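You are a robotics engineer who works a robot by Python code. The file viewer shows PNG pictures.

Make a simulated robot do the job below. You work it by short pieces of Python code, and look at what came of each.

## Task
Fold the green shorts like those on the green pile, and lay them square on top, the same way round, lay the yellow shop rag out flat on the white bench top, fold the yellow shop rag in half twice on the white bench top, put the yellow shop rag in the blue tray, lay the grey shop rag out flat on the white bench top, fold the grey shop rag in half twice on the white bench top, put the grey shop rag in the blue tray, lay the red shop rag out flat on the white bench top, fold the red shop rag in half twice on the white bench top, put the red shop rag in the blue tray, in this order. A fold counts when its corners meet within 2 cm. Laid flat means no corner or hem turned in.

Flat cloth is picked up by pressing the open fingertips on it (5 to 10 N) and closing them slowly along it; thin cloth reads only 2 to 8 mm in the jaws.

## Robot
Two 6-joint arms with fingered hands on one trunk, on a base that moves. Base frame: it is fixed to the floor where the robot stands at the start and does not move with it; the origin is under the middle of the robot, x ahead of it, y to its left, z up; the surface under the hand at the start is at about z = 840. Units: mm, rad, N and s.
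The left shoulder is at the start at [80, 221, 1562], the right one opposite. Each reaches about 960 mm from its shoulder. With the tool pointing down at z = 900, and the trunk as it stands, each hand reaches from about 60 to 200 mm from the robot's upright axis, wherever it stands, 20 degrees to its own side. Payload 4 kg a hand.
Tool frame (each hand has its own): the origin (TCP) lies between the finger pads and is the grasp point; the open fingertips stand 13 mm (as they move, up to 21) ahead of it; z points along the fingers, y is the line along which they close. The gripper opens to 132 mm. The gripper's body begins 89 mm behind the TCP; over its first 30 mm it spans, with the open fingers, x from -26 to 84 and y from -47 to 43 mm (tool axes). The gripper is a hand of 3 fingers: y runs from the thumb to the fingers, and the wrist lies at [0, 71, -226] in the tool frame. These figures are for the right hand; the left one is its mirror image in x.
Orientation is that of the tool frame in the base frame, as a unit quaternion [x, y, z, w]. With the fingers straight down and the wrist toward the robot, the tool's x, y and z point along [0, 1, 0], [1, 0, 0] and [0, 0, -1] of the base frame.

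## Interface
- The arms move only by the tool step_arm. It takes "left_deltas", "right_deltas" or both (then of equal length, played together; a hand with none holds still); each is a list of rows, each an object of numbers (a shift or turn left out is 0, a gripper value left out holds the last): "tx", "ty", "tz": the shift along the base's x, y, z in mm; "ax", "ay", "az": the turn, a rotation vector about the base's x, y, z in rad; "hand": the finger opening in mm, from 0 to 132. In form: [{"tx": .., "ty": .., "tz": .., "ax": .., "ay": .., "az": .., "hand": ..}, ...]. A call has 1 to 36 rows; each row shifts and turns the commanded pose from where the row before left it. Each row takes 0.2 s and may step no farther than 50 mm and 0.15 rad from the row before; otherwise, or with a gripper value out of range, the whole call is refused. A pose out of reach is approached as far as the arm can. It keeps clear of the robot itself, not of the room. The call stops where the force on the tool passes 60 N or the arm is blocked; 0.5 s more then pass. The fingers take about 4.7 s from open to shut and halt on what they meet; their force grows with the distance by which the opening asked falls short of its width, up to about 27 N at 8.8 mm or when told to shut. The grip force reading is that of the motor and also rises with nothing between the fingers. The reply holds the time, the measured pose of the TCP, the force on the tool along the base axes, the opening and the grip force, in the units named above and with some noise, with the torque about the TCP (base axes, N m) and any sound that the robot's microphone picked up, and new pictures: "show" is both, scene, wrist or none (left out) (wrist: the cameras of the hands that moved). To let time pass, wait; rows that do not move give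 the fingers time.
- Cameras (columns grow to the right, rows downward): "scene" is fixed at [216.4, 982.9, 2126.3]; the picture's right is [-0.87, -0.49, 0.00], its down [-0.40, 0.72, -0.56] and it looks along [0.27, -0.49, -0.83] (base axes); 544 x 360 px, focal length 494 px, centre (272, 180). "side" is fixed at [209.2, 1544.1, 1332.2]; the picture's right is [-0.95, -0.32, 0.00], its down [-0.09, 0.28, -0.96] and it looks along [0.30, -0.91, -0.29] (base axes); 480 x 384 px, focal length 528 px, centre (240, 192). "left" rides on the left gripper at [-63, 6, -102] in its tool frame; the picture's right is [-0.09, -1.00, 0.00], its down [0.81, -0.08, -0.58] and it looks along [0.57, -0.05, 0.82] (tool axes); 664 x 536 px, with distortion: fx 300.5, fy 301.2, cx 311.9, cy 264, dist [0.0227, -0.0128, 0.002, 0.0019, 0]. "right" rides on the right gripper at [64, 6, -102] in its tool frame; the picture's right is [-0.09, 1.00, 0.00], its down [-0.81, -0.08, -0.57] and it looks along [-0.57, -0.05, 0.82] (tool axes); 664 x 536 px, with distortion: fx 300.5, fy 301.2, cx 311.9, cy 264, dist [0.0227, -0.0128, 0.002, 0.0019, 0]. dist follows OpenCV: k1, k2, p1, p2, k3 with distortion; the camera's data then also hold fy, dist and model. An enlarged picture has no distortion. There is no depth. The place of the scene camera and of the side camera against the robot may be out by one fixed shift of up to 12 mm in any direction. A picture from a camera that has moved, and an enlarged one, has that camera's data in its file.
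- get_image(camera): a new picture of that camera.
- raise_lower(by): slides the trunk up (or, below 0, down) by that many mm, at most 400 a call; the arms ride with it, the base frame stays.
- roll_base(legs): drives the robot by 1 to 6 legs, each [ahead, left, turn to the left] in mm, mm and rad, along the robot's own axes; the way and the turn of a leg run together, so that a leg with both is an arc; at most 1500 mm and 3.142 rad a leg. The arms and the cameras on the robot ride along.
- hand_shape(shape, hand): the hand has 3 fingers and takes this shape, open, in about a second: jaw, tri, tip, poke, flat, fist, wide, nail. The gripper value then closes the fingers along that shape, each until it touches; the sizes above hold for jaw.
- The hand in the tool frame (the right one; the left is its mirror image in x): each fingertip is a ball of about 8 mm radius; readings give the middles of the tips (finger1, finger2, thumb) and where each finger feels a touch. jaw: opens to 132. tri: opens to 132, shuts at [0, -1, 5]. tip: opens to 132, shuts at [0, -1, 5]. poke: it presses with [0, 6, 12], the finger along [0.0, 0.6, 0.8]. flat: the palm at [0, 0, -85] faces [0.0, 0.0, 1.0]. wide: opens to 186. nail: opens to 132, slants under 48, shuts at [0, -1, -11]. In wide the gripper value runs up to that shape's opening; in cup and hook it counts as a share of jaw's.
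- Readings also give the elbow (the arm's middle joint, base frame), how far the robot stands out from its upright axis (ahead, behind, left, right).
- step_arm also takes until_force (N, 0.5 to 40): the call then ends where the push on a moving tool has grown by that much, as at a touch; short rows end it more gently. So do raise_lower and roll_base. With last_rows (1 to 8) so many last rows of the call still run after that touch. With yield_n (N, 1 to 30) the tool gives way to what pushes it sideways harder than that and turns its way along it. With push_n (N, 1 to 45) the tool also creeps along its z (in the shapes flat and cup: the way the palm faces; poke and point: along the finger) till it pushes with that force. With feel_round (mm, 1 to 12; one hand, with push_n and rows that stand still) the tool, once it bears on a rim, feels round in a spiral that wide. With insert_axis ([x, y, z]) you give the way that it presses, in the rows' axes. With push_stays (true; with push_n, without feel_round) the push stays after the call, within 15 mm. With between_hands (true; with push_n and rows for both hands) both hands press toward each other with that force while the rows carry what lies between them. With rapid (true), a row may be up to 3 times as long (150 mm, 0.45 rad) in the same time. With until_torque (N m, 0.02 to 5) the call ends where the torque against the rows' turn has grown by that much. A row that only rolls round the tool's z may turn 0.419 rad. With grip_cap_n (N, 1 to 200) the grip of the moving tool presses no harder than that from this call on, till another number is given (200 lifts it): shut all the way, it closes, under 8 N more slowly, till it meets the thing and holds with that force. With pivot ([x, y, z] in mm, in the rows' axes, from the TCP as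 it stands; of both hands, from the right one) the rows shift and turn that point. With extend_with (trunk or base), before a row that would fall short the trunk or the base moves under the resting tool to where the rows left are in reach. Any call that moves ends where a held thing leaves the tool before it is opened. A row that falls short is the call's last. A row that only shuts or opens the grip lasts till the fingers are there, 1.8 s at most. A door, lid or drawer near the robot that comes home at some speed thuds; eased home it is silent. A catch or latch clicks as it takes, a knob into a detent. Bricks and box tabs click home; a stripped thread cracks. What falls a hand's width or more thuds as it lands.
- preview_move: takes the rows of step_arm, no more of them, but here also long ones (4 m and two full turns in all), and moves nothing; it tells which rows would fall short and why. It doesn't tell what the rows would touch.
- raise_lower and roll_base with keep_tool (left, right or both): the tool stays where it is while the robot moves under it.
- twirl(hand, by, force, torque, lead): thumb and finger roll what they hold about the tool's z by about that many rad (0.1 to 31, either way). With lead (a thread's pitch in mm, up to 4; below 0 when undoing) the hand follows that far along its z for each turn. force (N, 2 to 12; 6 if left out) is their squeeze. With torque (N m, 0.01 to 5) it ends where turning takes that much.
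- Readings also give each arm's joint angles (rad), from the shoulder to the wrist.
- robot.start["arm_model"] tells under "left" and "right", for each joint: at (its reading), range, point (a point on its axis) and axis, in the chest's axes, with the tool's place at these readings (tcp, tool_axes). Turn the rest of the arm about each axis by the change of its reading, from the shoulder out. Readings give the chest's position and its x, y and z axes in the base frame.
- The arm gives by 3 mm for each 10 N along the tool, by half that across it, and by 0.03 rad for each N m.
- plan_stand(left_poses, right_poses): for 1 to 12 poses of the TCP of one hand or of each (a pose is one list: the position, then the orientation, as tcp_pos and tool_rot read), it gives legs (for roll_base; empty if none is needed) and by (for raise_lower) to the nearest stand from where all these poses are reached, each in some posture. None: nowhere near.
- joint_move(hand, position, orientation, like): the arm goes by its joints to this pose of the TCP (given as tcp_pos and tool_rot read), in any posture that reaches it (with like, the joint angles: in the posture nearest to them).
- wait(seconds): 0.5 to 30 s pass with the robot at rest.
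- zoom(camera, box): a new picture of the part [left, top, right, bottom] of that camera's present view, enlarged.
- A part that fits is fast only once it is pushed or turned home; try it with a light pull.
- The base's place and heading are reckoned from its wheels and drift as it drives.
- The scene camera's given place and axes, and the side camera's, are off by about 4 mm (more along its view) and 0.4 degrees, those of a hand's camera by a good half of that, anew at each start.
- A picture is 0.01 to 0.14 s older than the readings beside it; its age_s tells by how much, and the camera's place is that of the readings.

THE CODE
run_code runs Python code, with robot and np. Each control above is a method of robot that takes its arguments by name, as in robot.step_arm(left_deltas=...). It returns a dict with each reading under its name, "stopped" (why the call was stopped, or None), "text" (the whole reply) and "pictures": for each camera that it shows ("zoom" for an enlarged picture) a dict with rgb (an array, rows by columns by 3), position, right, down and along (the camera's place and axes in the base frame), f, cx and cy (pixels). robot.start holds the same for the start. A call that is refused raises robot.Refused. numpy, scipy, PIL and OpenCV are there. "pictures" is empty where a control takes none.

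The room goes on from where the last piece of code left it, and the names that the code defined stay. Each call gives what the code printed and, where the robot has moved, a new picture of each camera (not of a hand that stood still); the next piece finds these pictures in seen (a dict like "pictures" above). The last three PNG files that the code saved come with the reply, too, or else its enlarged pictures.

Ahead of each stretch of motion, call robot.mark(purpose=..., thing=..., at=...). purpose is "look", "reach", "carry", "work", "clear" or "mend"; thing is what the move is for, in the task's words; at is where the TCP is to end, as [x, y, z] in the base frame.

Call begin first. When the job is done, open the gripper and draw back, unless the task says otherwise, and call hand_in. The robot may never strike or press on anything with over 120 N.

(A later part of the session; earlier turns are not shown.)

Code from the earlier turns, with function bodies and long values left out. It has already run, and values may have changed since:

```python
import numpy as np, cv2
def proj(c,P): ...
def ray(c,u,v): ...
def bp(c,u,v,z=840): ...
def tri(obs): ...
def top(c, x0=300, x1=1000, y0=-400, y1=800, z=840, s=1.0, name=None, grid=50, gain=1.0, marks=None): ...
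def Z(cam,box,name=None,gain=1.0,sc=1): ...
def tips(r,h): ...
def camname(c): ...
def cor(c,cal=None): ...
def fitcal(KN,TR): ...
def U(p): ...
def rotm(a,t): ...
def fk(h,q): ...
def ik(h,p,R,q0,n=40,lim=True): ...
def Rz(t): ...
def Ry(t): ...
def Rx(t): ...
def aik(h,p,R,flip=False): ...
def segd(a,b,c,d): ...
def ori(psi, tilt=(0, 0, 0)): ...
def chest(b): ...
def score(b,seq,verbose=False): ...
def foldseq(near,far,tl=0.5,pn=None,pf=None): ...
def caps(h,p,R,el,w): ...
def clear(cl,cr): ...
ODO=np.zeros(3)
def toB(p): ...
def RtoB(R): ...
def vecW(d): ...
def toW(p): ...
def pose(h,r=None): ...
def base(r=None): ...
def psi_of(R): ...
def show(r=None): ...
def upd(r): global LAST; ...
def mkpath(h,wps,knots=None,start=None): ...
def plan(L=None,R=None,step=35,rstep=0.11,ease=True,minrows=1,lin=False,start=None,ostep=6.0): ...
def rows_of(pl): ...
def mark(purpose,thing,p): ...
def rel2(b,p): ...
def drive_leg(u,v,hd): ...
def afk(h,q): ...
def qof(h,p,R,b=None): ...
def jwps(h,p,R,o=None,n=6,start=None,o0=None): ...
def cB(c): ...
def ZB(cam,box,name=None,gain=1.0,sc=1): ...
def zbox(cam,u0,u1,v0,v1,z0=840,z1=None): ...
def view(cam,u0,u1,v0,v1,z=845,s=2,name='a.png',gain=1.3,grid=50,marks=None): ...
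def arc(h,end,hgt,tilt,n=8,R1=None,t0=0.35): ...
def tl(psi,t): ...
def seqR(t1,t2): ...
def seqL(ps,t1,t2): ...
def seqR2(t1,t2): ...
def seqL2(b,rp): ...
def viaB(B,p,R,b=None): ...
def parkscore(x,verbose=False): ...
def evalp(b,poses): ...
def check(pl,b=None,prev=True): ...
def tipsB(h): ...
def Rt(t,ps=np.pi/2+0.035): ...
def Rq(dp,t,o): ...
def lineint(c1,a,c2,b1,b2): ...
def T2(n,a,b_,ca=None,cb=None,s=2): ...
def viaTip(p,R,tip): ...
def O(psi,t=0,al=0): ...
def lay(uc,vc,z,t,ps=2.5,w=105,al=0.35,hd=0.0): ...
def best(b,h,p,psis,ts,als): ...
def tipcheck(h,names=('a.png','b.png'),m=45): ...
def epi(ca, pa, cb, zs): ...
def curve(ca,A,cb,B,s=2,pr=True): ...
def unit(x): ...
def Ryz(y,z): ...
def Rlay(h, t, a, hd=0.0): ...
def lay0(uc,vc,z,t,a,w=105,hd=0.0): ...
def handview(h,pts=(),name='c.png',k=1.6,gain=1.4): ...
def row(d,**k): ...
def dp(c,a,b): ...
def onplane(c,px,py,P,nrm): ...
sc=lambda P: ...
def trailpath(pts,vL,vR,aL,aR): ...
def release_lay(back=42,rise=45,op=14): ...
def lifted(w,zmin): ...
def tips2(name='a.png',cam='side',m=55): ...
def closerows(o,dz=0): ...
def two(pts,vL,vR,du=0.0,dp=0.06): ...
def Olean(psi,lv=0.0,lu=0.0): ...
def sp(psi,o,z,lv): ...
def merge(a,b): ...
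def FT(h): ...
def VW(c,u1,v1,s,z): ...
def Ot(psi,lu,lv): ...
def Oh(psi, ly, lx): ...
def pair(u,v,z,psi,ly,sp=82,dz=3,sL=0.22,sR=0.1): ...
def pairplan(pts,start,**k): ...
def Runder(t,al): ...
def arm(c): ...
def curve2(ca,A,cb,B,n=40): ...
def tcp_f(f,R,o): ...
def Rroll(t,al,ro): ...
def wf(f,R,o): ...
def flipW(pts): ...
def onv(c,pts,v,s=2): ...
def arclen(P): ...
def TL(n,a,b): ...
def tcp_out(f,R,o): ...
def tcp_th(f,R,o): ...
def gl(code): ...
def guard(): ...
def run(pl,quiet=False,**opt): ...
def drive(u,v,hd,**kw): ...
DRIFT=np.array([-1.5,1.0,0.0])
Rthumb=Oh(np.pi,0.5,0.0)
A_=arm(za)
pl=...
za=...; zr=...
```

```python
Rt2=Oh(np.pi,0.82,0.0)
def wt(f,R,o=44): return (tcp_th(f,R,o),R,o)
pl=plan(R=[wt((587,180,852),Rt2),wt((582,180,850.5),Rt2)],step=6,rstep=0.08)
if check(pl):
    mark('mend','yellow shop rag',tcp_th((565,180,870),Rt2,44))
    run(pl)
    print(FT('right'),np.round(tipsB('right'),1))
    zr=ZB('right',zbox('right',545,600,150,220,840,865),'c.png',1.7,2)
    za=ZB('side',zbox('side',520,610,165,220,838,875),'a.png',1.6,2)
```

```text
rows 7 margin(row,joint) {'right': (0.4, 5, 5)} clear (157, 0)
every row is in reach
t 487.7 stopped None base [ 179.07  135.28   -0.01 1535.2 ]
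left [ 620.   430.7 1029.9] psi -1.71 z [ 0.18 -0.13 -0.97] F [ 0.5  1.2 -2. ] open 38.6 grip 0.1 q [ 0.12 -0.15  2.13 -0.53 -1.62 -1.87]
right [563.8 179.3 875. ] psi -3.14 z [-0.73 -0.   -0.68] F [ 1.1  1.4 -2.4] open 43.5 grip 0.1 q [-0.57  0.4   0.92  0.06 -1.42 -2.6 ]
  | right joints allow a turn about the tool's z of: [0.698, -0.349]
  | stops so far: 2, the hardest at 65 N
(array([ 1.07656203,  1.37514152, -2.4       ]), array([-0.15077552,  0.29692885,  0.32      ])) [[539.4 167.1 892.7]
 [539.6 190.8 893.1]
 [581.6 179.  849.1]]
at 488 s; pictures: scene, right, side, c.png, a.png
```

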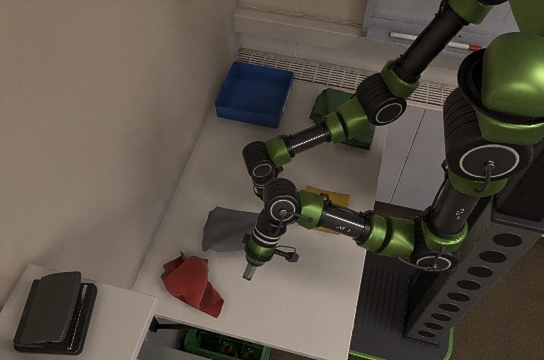

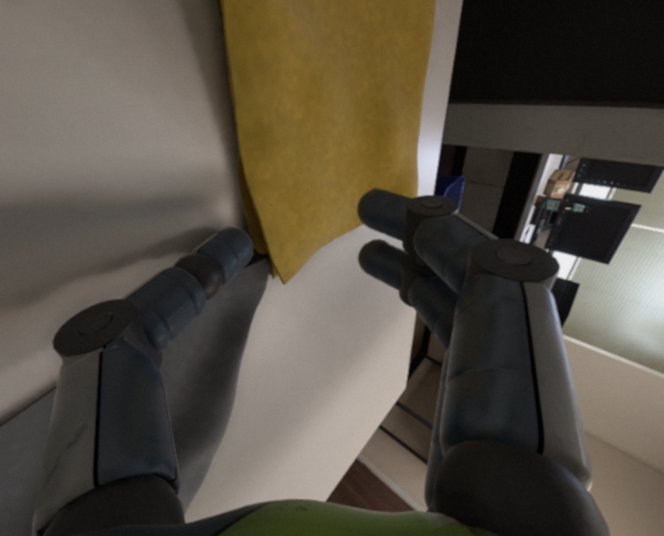

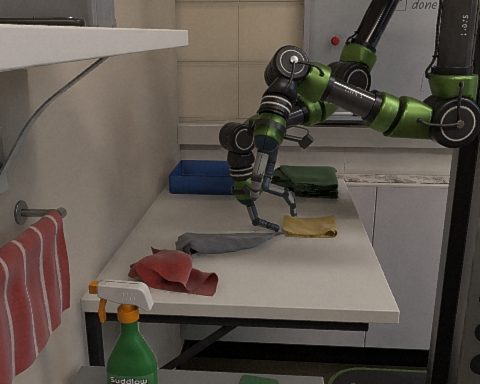

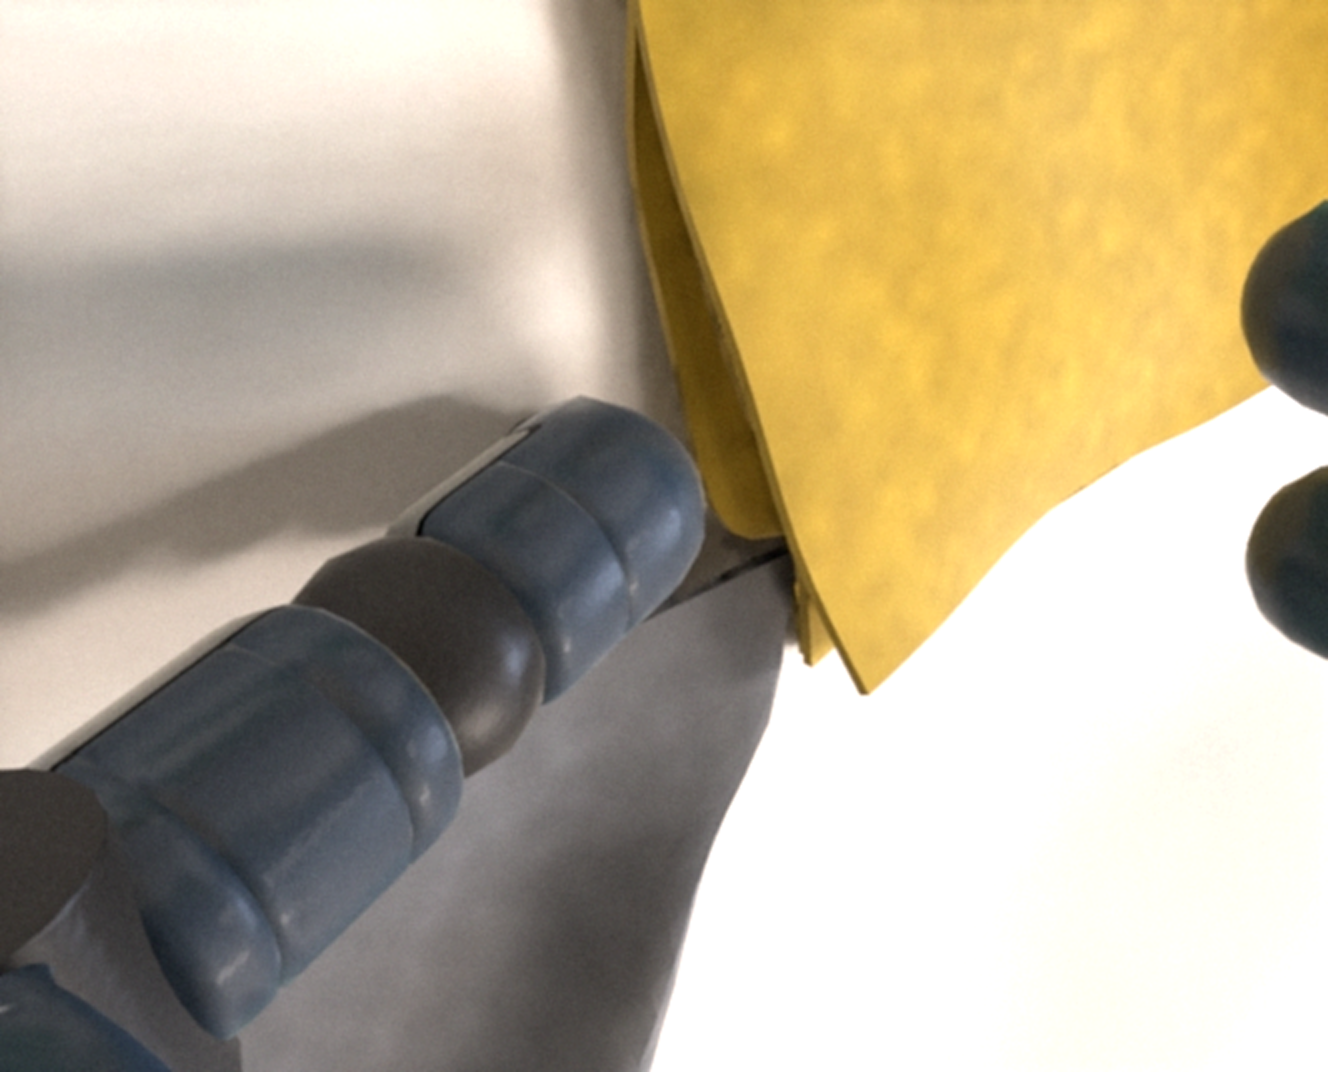

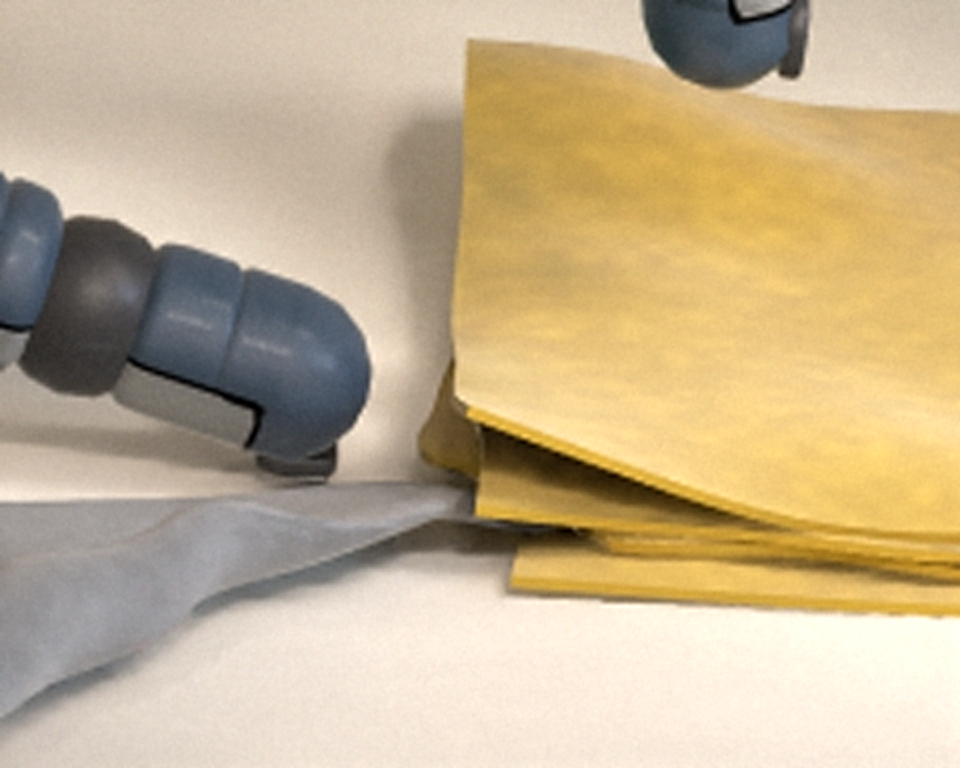

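```python
f0=np.array(tipsB('right')[2])
pl=plan(R=[wt(f0+d_,Rt2) for d_ in([-7,0,0],[-10,0,0.5],[-12,0,5],[-15,0,12],[-20,0,19])],step=3,lin=True)
if check(pl):
    run(pl)
    print(FT('right'),np.round(tipsB('right'),1))
    zr=ZB('right',zbox('right',530,600,150,220,840,885),'c.png',1.7,2)
    za=ZB('side',zbox('side',510,600,165,220,838,885),'a.png',1.6,2)
```

```text
rows 13 margin(row,joint) {'right': (0.4, 1, 5)} clear (175, 13)
every row is in reach
t 490.6 stopped None base [ 178.97  135.3    -0.01 1535.2 ]
left [ 620.   430.7 1029.8] psi -1.71 z [ 0.18 -0.13 -0.97] F [-0.   1.  -1.9] open 38.6 grip 0.0 q [ 0.12 -0.15  2.13 -0.53 -1.62 -1.87]
right [544.2 179.  893.9] psi -3.14 z [-0.73 -0.   -0.68] F [ 1.7  0.5 -2.8] open 43.5 grip 0.1 q [-0.59  0.31  1.1   0.07 -1.52 -2.57]
  | right joints allow a turn about the tool's z of: [1.222, -0.349]
  | stops so far: 2, the hardest at 65 N
(array([ 1.67693113,  0.49789757, -2.8       ]), array([-0.05557669,  0.38601973,  0.22      ])) [[519.8 166.8 911.6]
 [520.  190.5 912. ]
 [562.  178.7 868. ]]
at 491 s; pictures: scene, right, side, c.png, a.png
```

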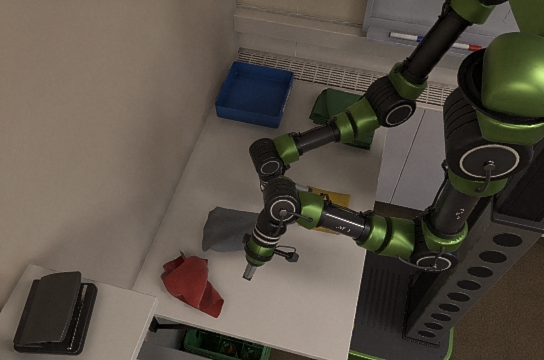

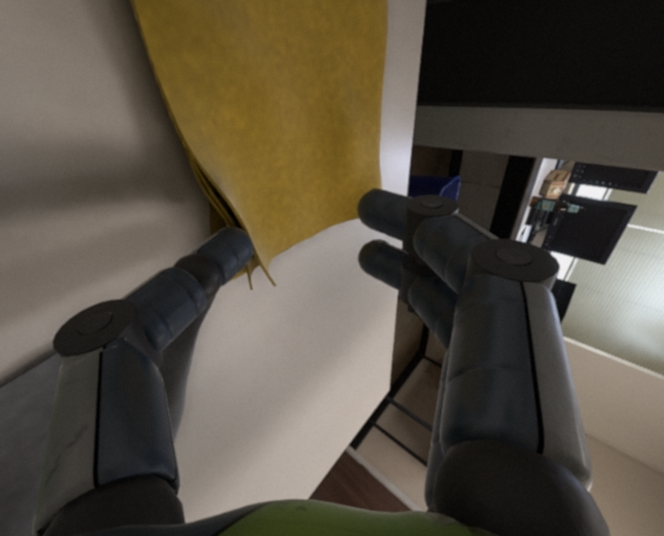

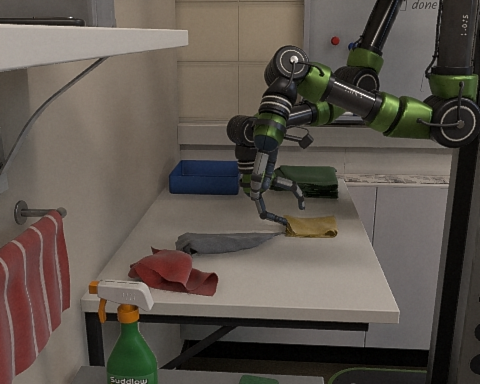

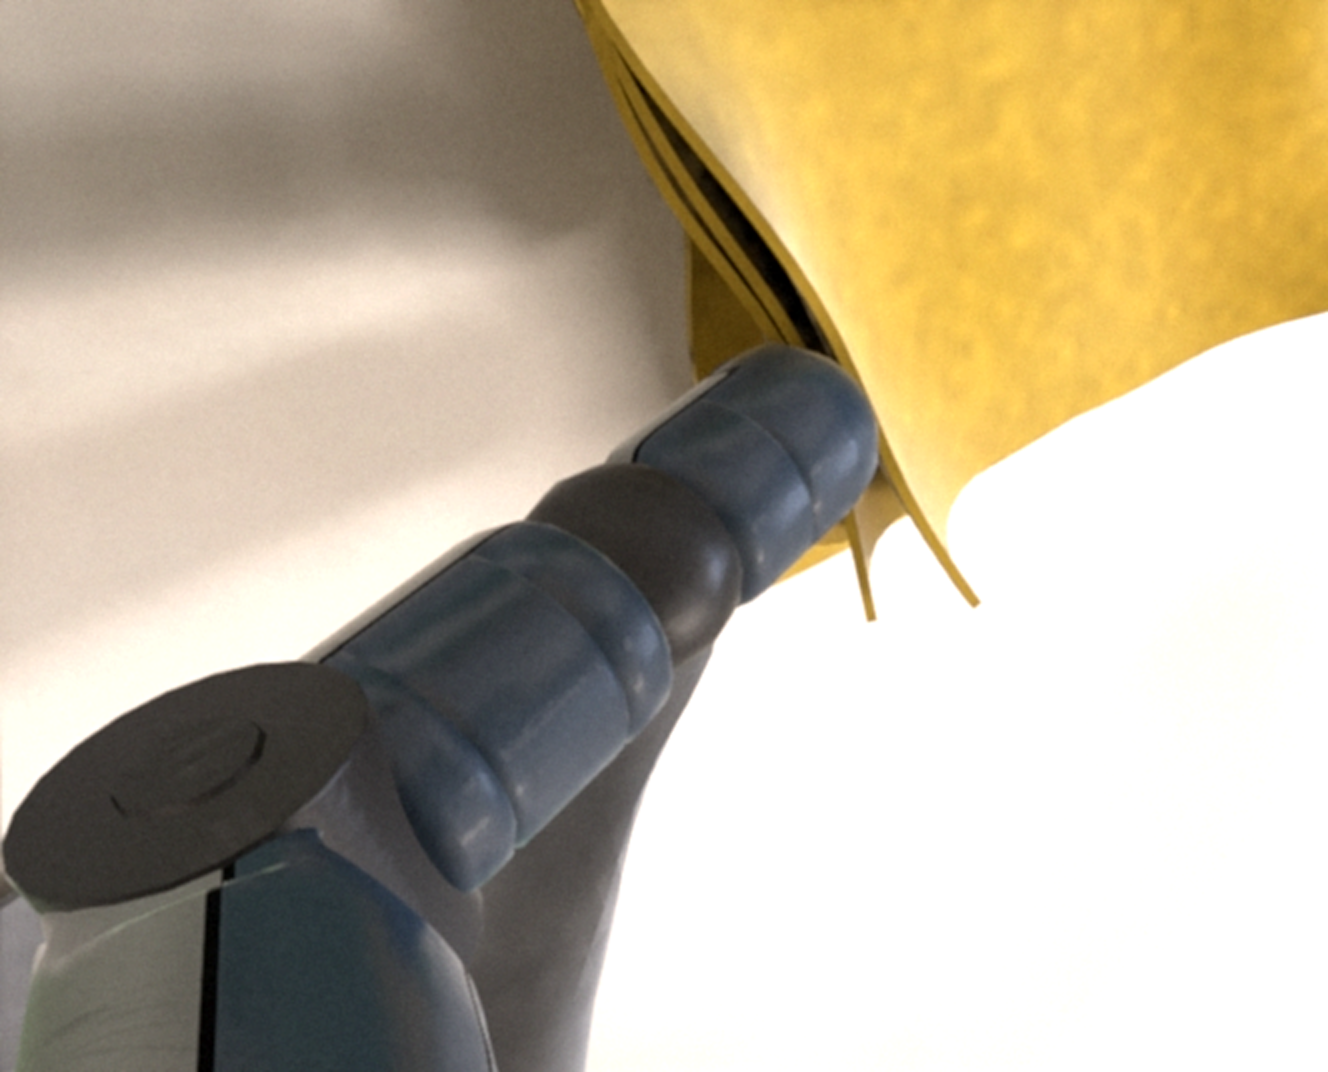

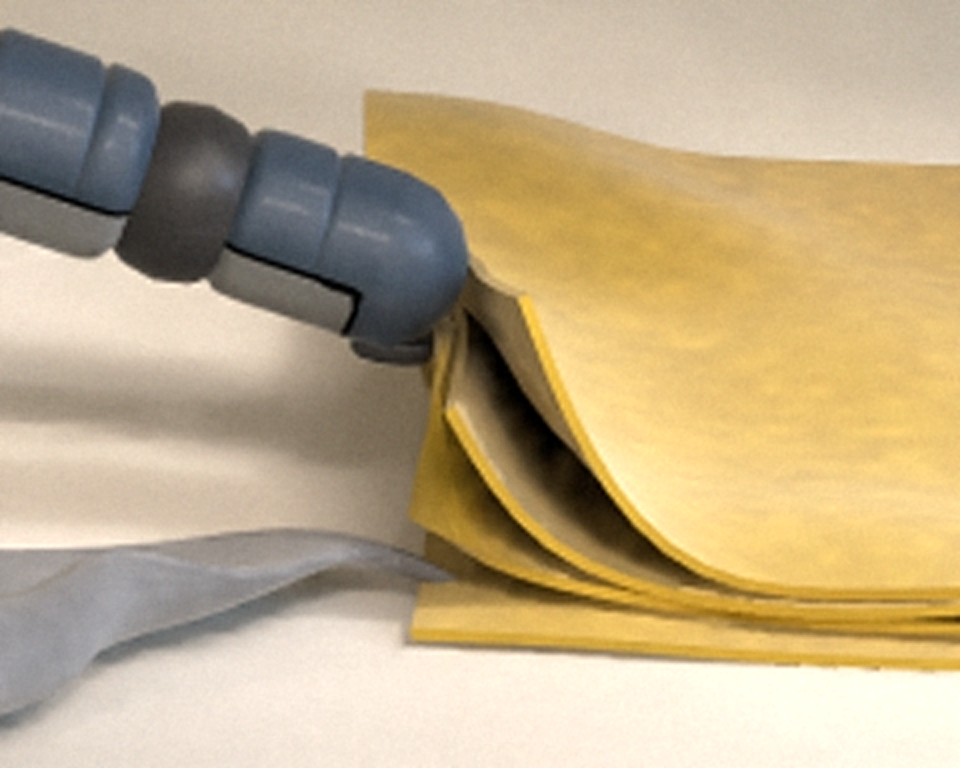

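```python
pl=plan(R=[wt(f0+d_,Rt2) for d_ in([-15,0,13],[-9,0,7],[-1,0,4],[12,-4,8],[22,-12,25])],step=5)
if check(pl):
    mark('clear','yellow shop rag',pl['right'][0][-1])
    run(pl)
    zr=ZB('right',zbox('right',530,600,150,220,840,875),'c.png',1.7,2)
    za=ZB('side',zbox('side',510,600,165,220,838,885),'a.png',1.6,2)
    zl=ZB('left',zbox('left',530,590,170,225,840,870),'b.png',1.7,2)
```

```text
rows 15 margin(row,joint) {'right': (0.36, 15, 5)} clear (175, 0)
every row is in reach
t 493.9 stopped None base [ 179.26  135.23   -0.01 1535.2 ]
left [ 620.   430.7 1029.8] psi -1.71 z [ 0.18 -0.13 -0.97] F [ 0.3  0.1 -1.3] open 38.6 grip 0.1 q [ 0.12 -0.15  2.13 -0.53 -1.62 -1.87]
right [585.1 167.1 898.9] psi 3.14 z [-0.73  0.   -0.68] F [ 1.2  1.1 -2.9] open 43.5 grip 0.1 q [-0.52  0.41  0.98  0.06 -1.49 -2.63]
  | right joints allow a turn about the tool's z of: [0.873, -0.349]
  | stops so far: 2, the hardest at 65 N
at 494 s; pictures: scene, right, side, c.png, a.png, b.png
```

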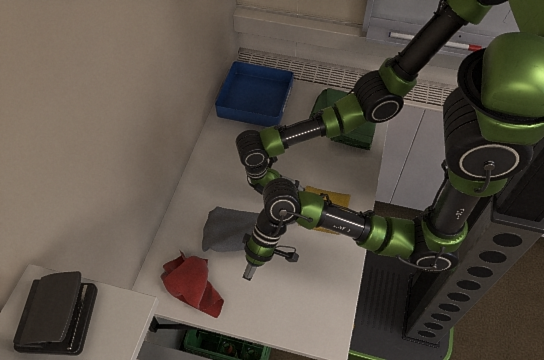

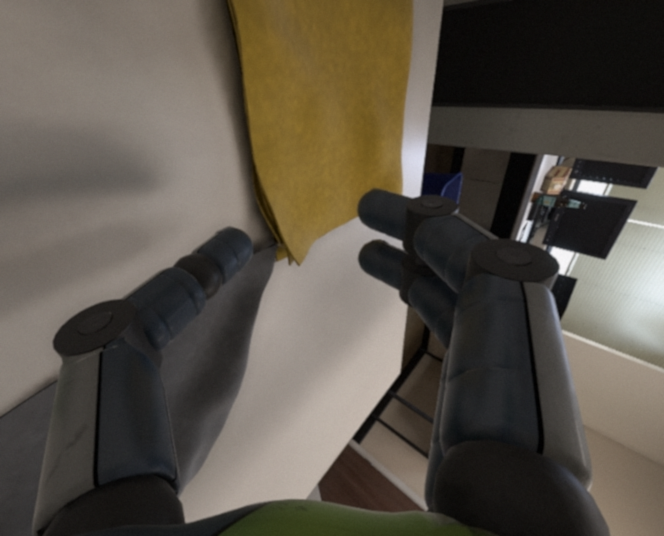

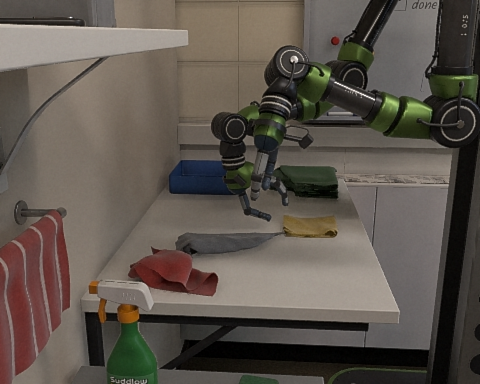

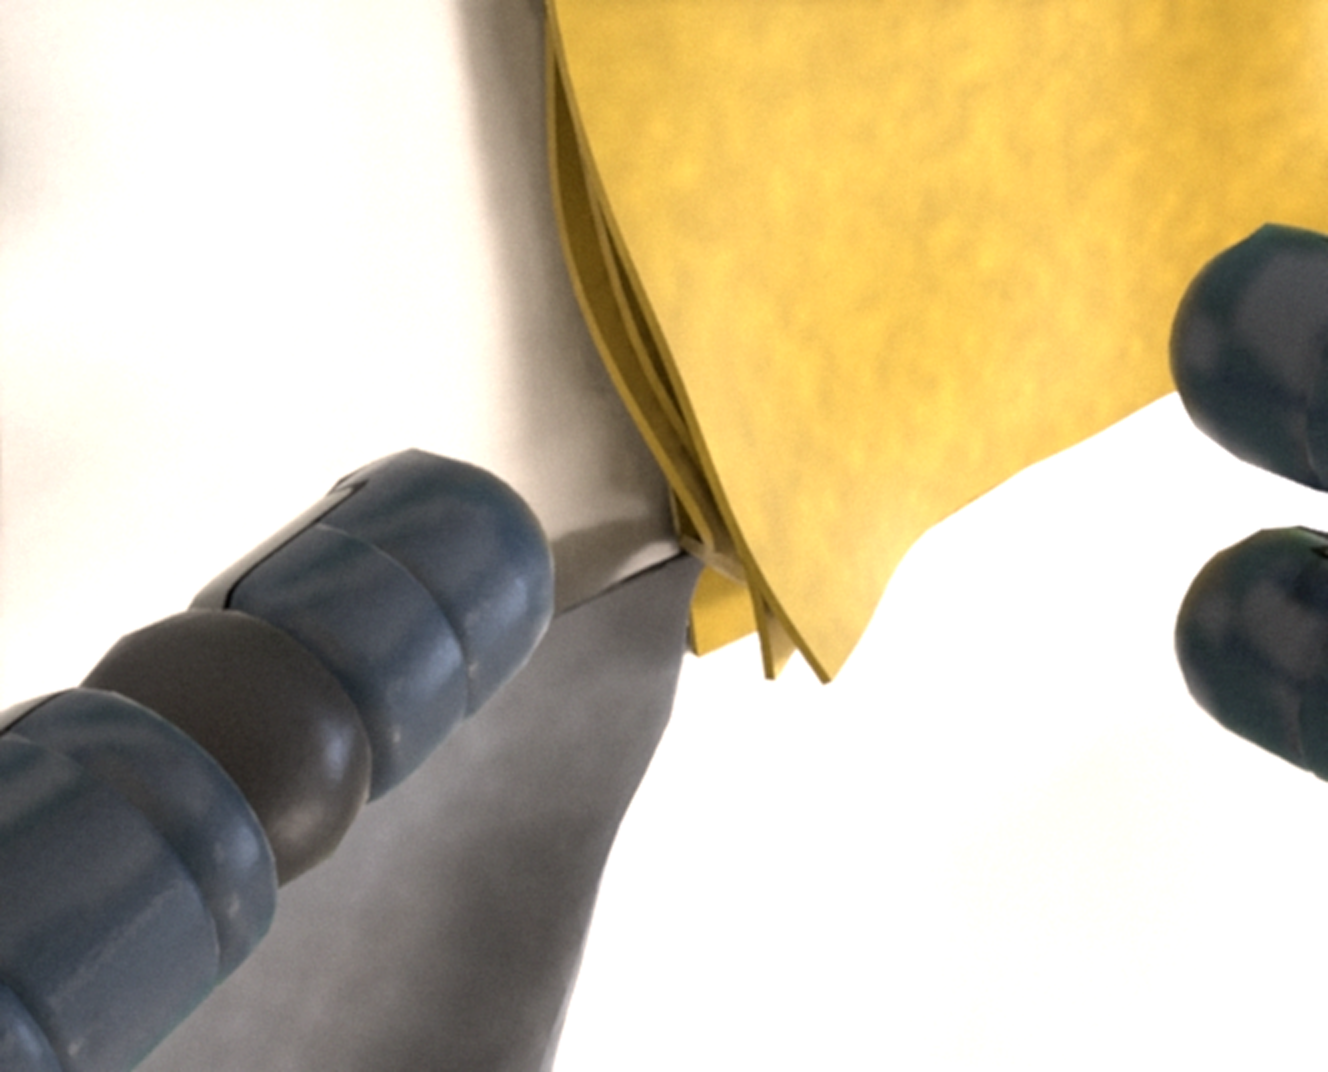

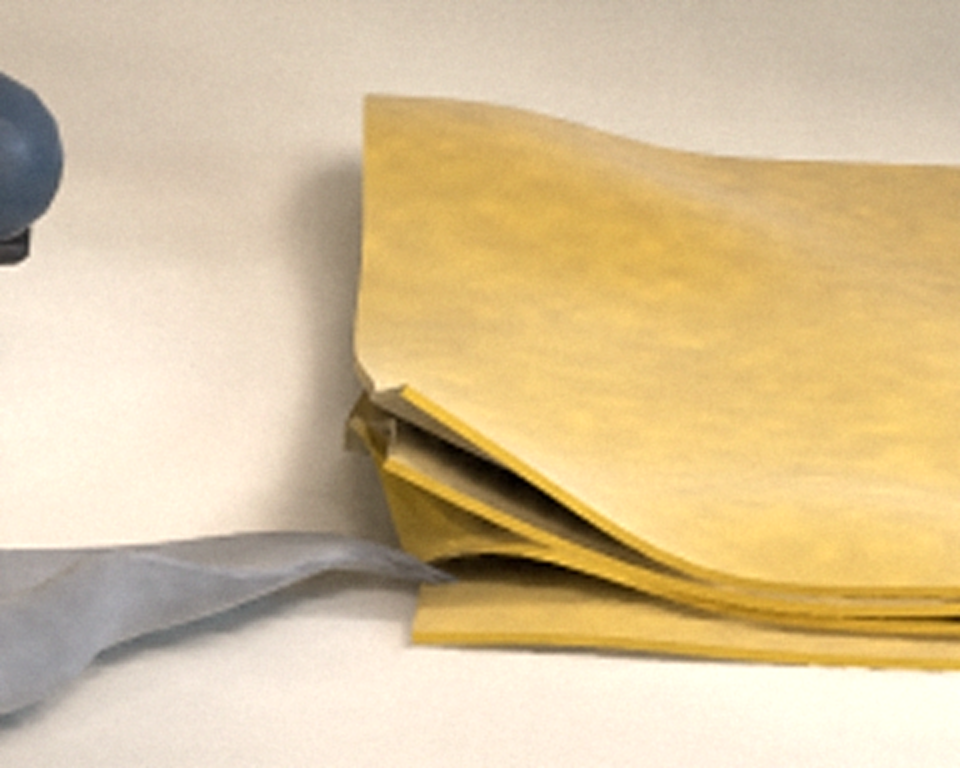

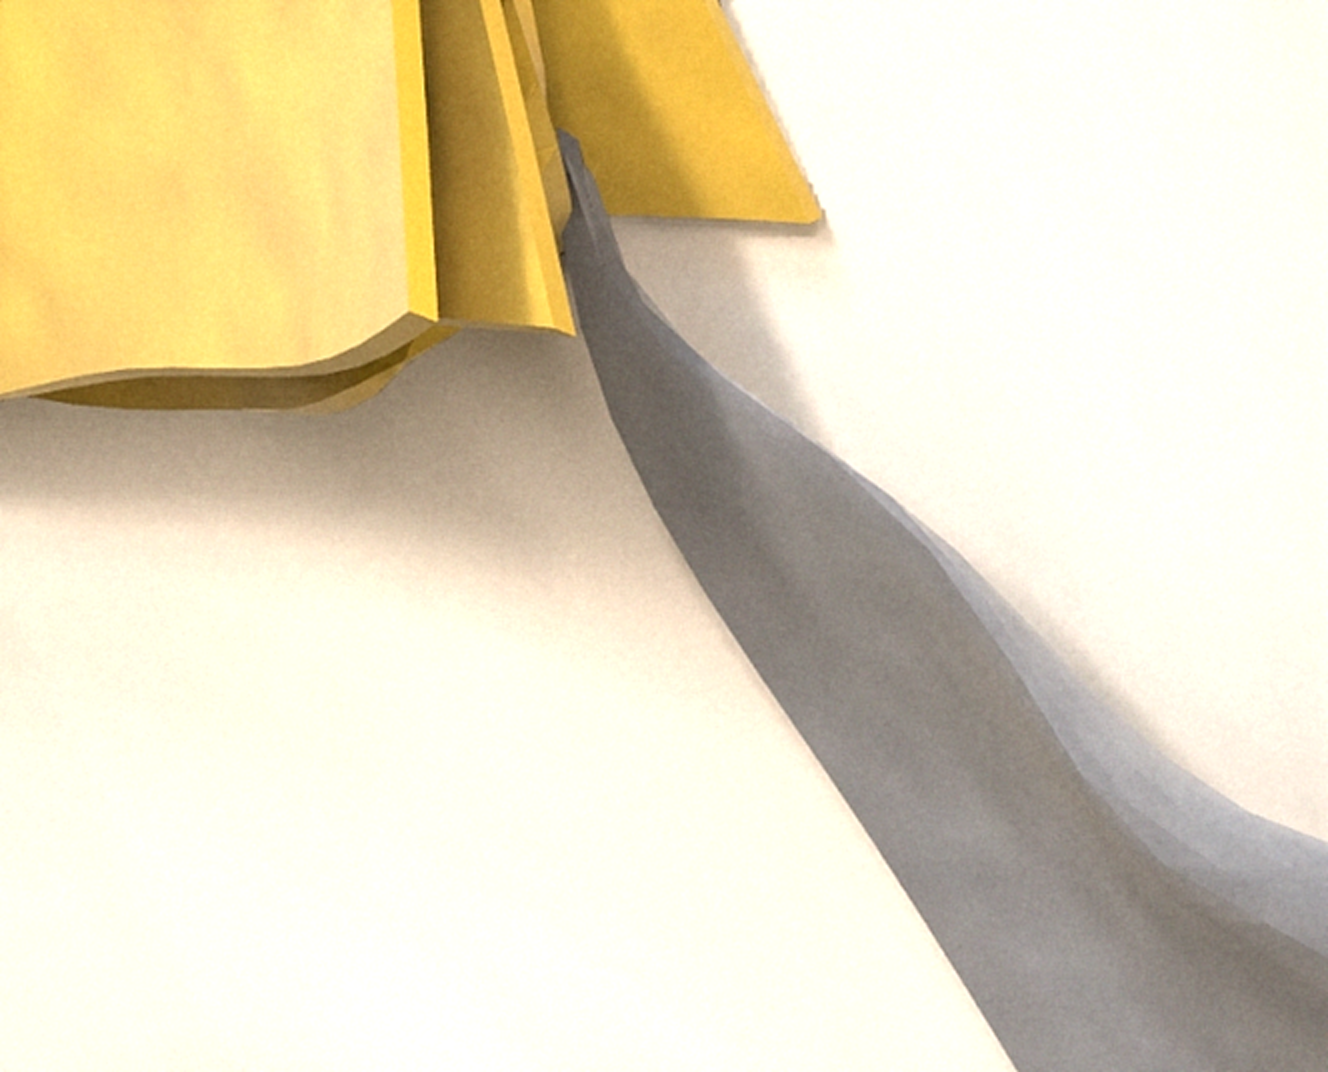

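```python
A_=arm(za)
T2('A',(412,638),(697,655),A_,zr);T2('Th',(386,462),(770,678),A_,zr);T2('T',(403,388),(827,683),A_,zr);T2('W',(418,562),(682,540),A_,zr);T2('hem',(352,418),(690,500),A_,zr)
Rt3=Oh(np.pi+0.12,0.82,0.0)
pl=plan(R=[wt(f,Rt2) for f in([583,181,853],[572,182,851],[564,182,853],[555,182,856])],step=6)
if check(pl):
    mark('mend','yellow shop rag',pl['right'][0][-1])
    run(pl)
    zr=ZB('right',zbox('right',530,600,150,220,840,875),'c.png',1.7,2)
    za=ZB('side',zbox('side',510,600,165,220,838,885),'a.png',1.6,2)
    print(np.round(tipsB('right'),1))
```

```text
A [560.2 211.3 840.3] [1.4, 1.4]
Th [563.3 205.7 856.6] [1.5, 1.5]
T [561.8 204.2 863.8] [1.6, 1.6]
W [559.9 195.9 842.1] [1.8, 1.8]
hem [566.4 184.5 853.1] [1.5, 1.5]
rows 13 margin(row,joint) {'right': (0.37, 0, 5)} clear (176, 13)
every row is in reach
t 496.9 stopped None base [ 178.97  135.3    -0.01 1535.2 ]
left [ 620.1  430.7 1029.8] psi -1.71 z [ 0.18 -0.13 -0.97] F [ 0.1  0.6 -2.6] open 38.6 grip 0.0 q [ 0.12 -0.15  2.13 -0.53 -1.62 -1.87]
right [537.  182.2 881.8] psi 3.14 z [-0.73  0.   -0.69] F [ 1.4  0.8 -2.3] open 43.5 grip 0.0 q [-0.6   0.31  1.08  0.07 -1.48 -2.55]
  | right joints allow a turn about the tool's z of: [1.047, -0.349]
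  | stops so far: 2, the hardest at 65 N
[[512.5 170.2 899.4]
 [512.9 193.9 899.8]
 [555.  181.7 856. ]]
at 497 s; pictures: scene, right, side, c.png, a.png
```

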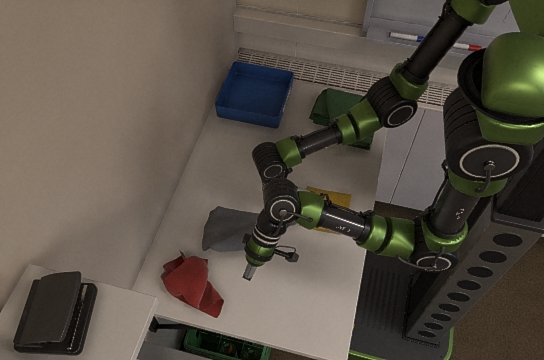

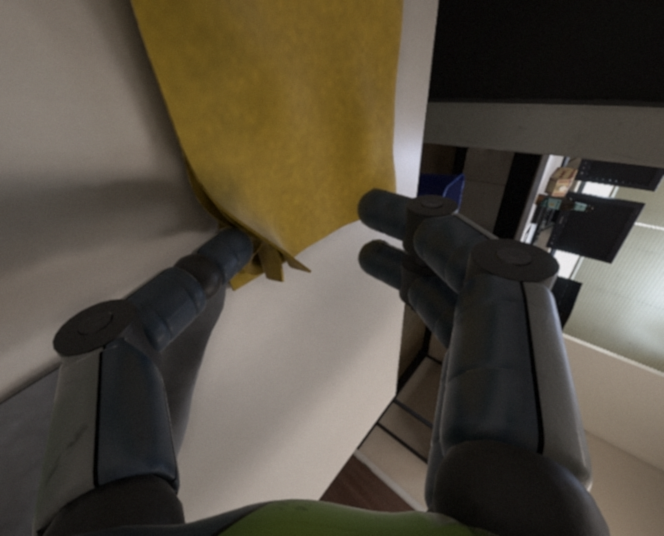

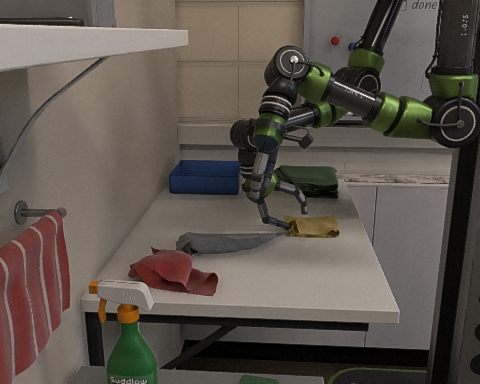

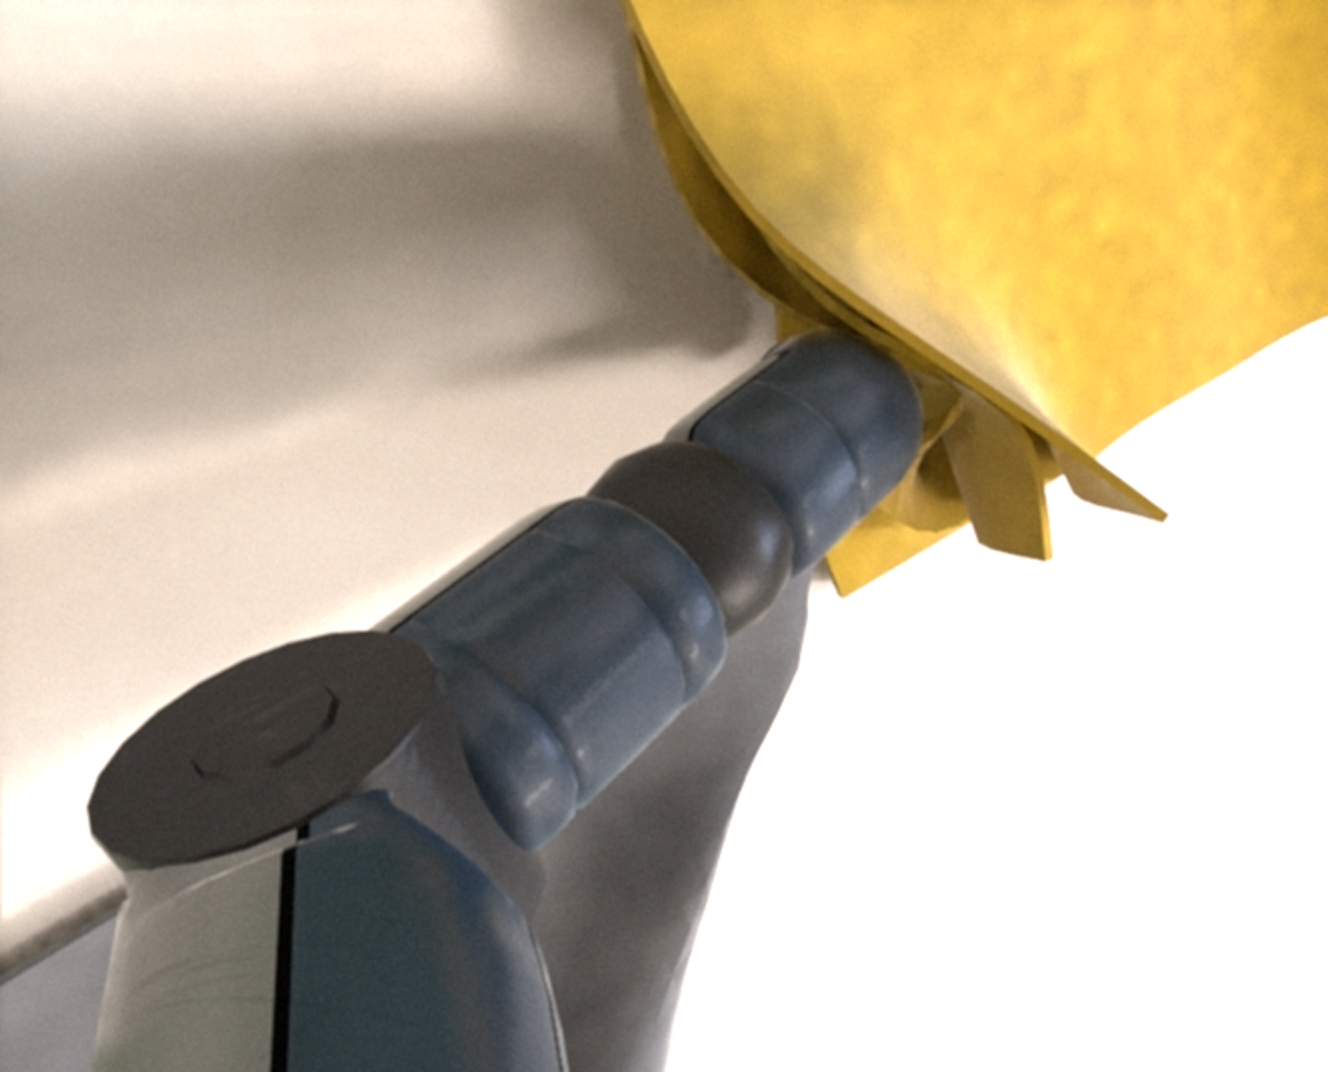

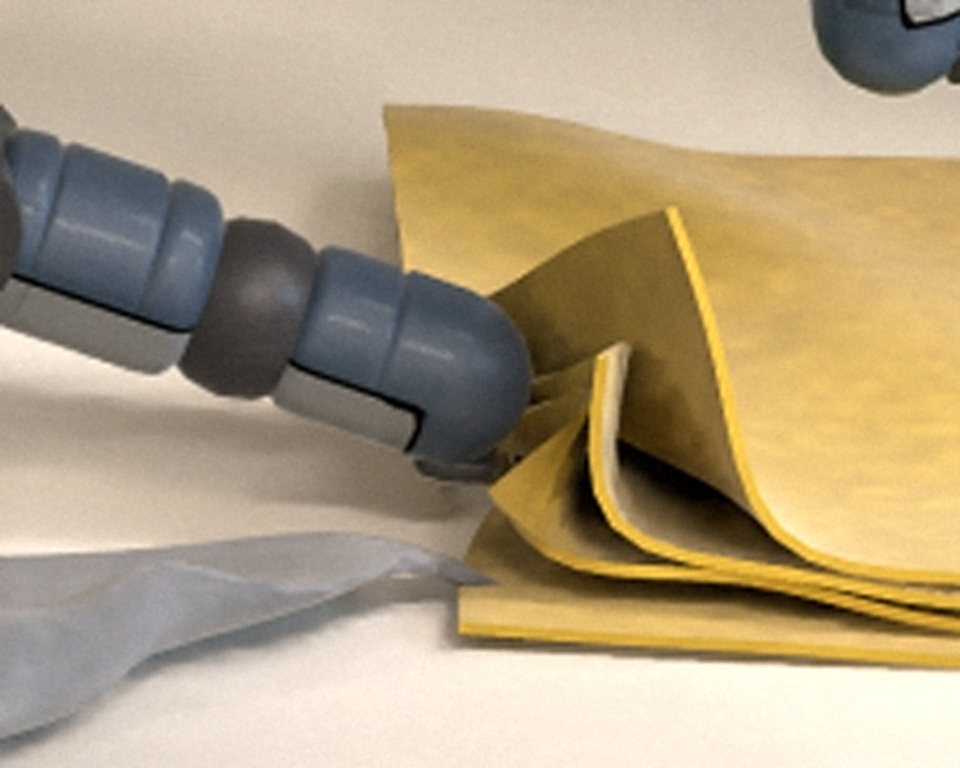

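```python
pl=plan(R=[wt(f,Rt2) for f in([554,190,856],[552,198,858],[552,204,861])],step=4)
if check(pl):
    run(pl)
    zr=ZB('right',zbox('right',520,590,165,230,840,885),'c.png',1.7,2)
    za=ZB('side',zbox('side',510,600,165,220,838,885),'a.png',1.6,2)
    zl=ZB('left',zbox('left',520,590,170,225,840,880),'b.png',1.7,2)
    print(np.round(tipsB('right'),1))
```

```text
rows 8 margin(row,joint) {'right': (0.45, 2, 5)} clear (153, 8)
every row is in reach
t 498.9 stopped None base [ 179.12  135.47   -0.01 1535.2 ]
left [ 620.1  430.8 1029.8] psi -1.71 z [ 0.18 -0.13 -0.97] F [ 0.2  1.3 -2.3] open 38.6 grip 0.1 q [ 0.12 -0.15  2.13 -0.53 -1.62 -1.87]
right [533.7 204.2 886.3] psi -3.14 z [-0.73 -0.01 -0.68] F [ 1.3  1.  -2.9] open 43.5 grip 0.0 q [-0.65  0.34  1.04  0.07 -1.48 -2.52]
  | right joints allow a turn about the tool's z of: [1.047, -0.349]
  | stops so far: 2, the hardest at 65 N
[[509.3 191.9 903.9]
 [509.5 215.6 904.3]
 [551.7 203.9 860.5]]
at 499 s; pictures: scene, right, side, c.png, a.png, b.png
```

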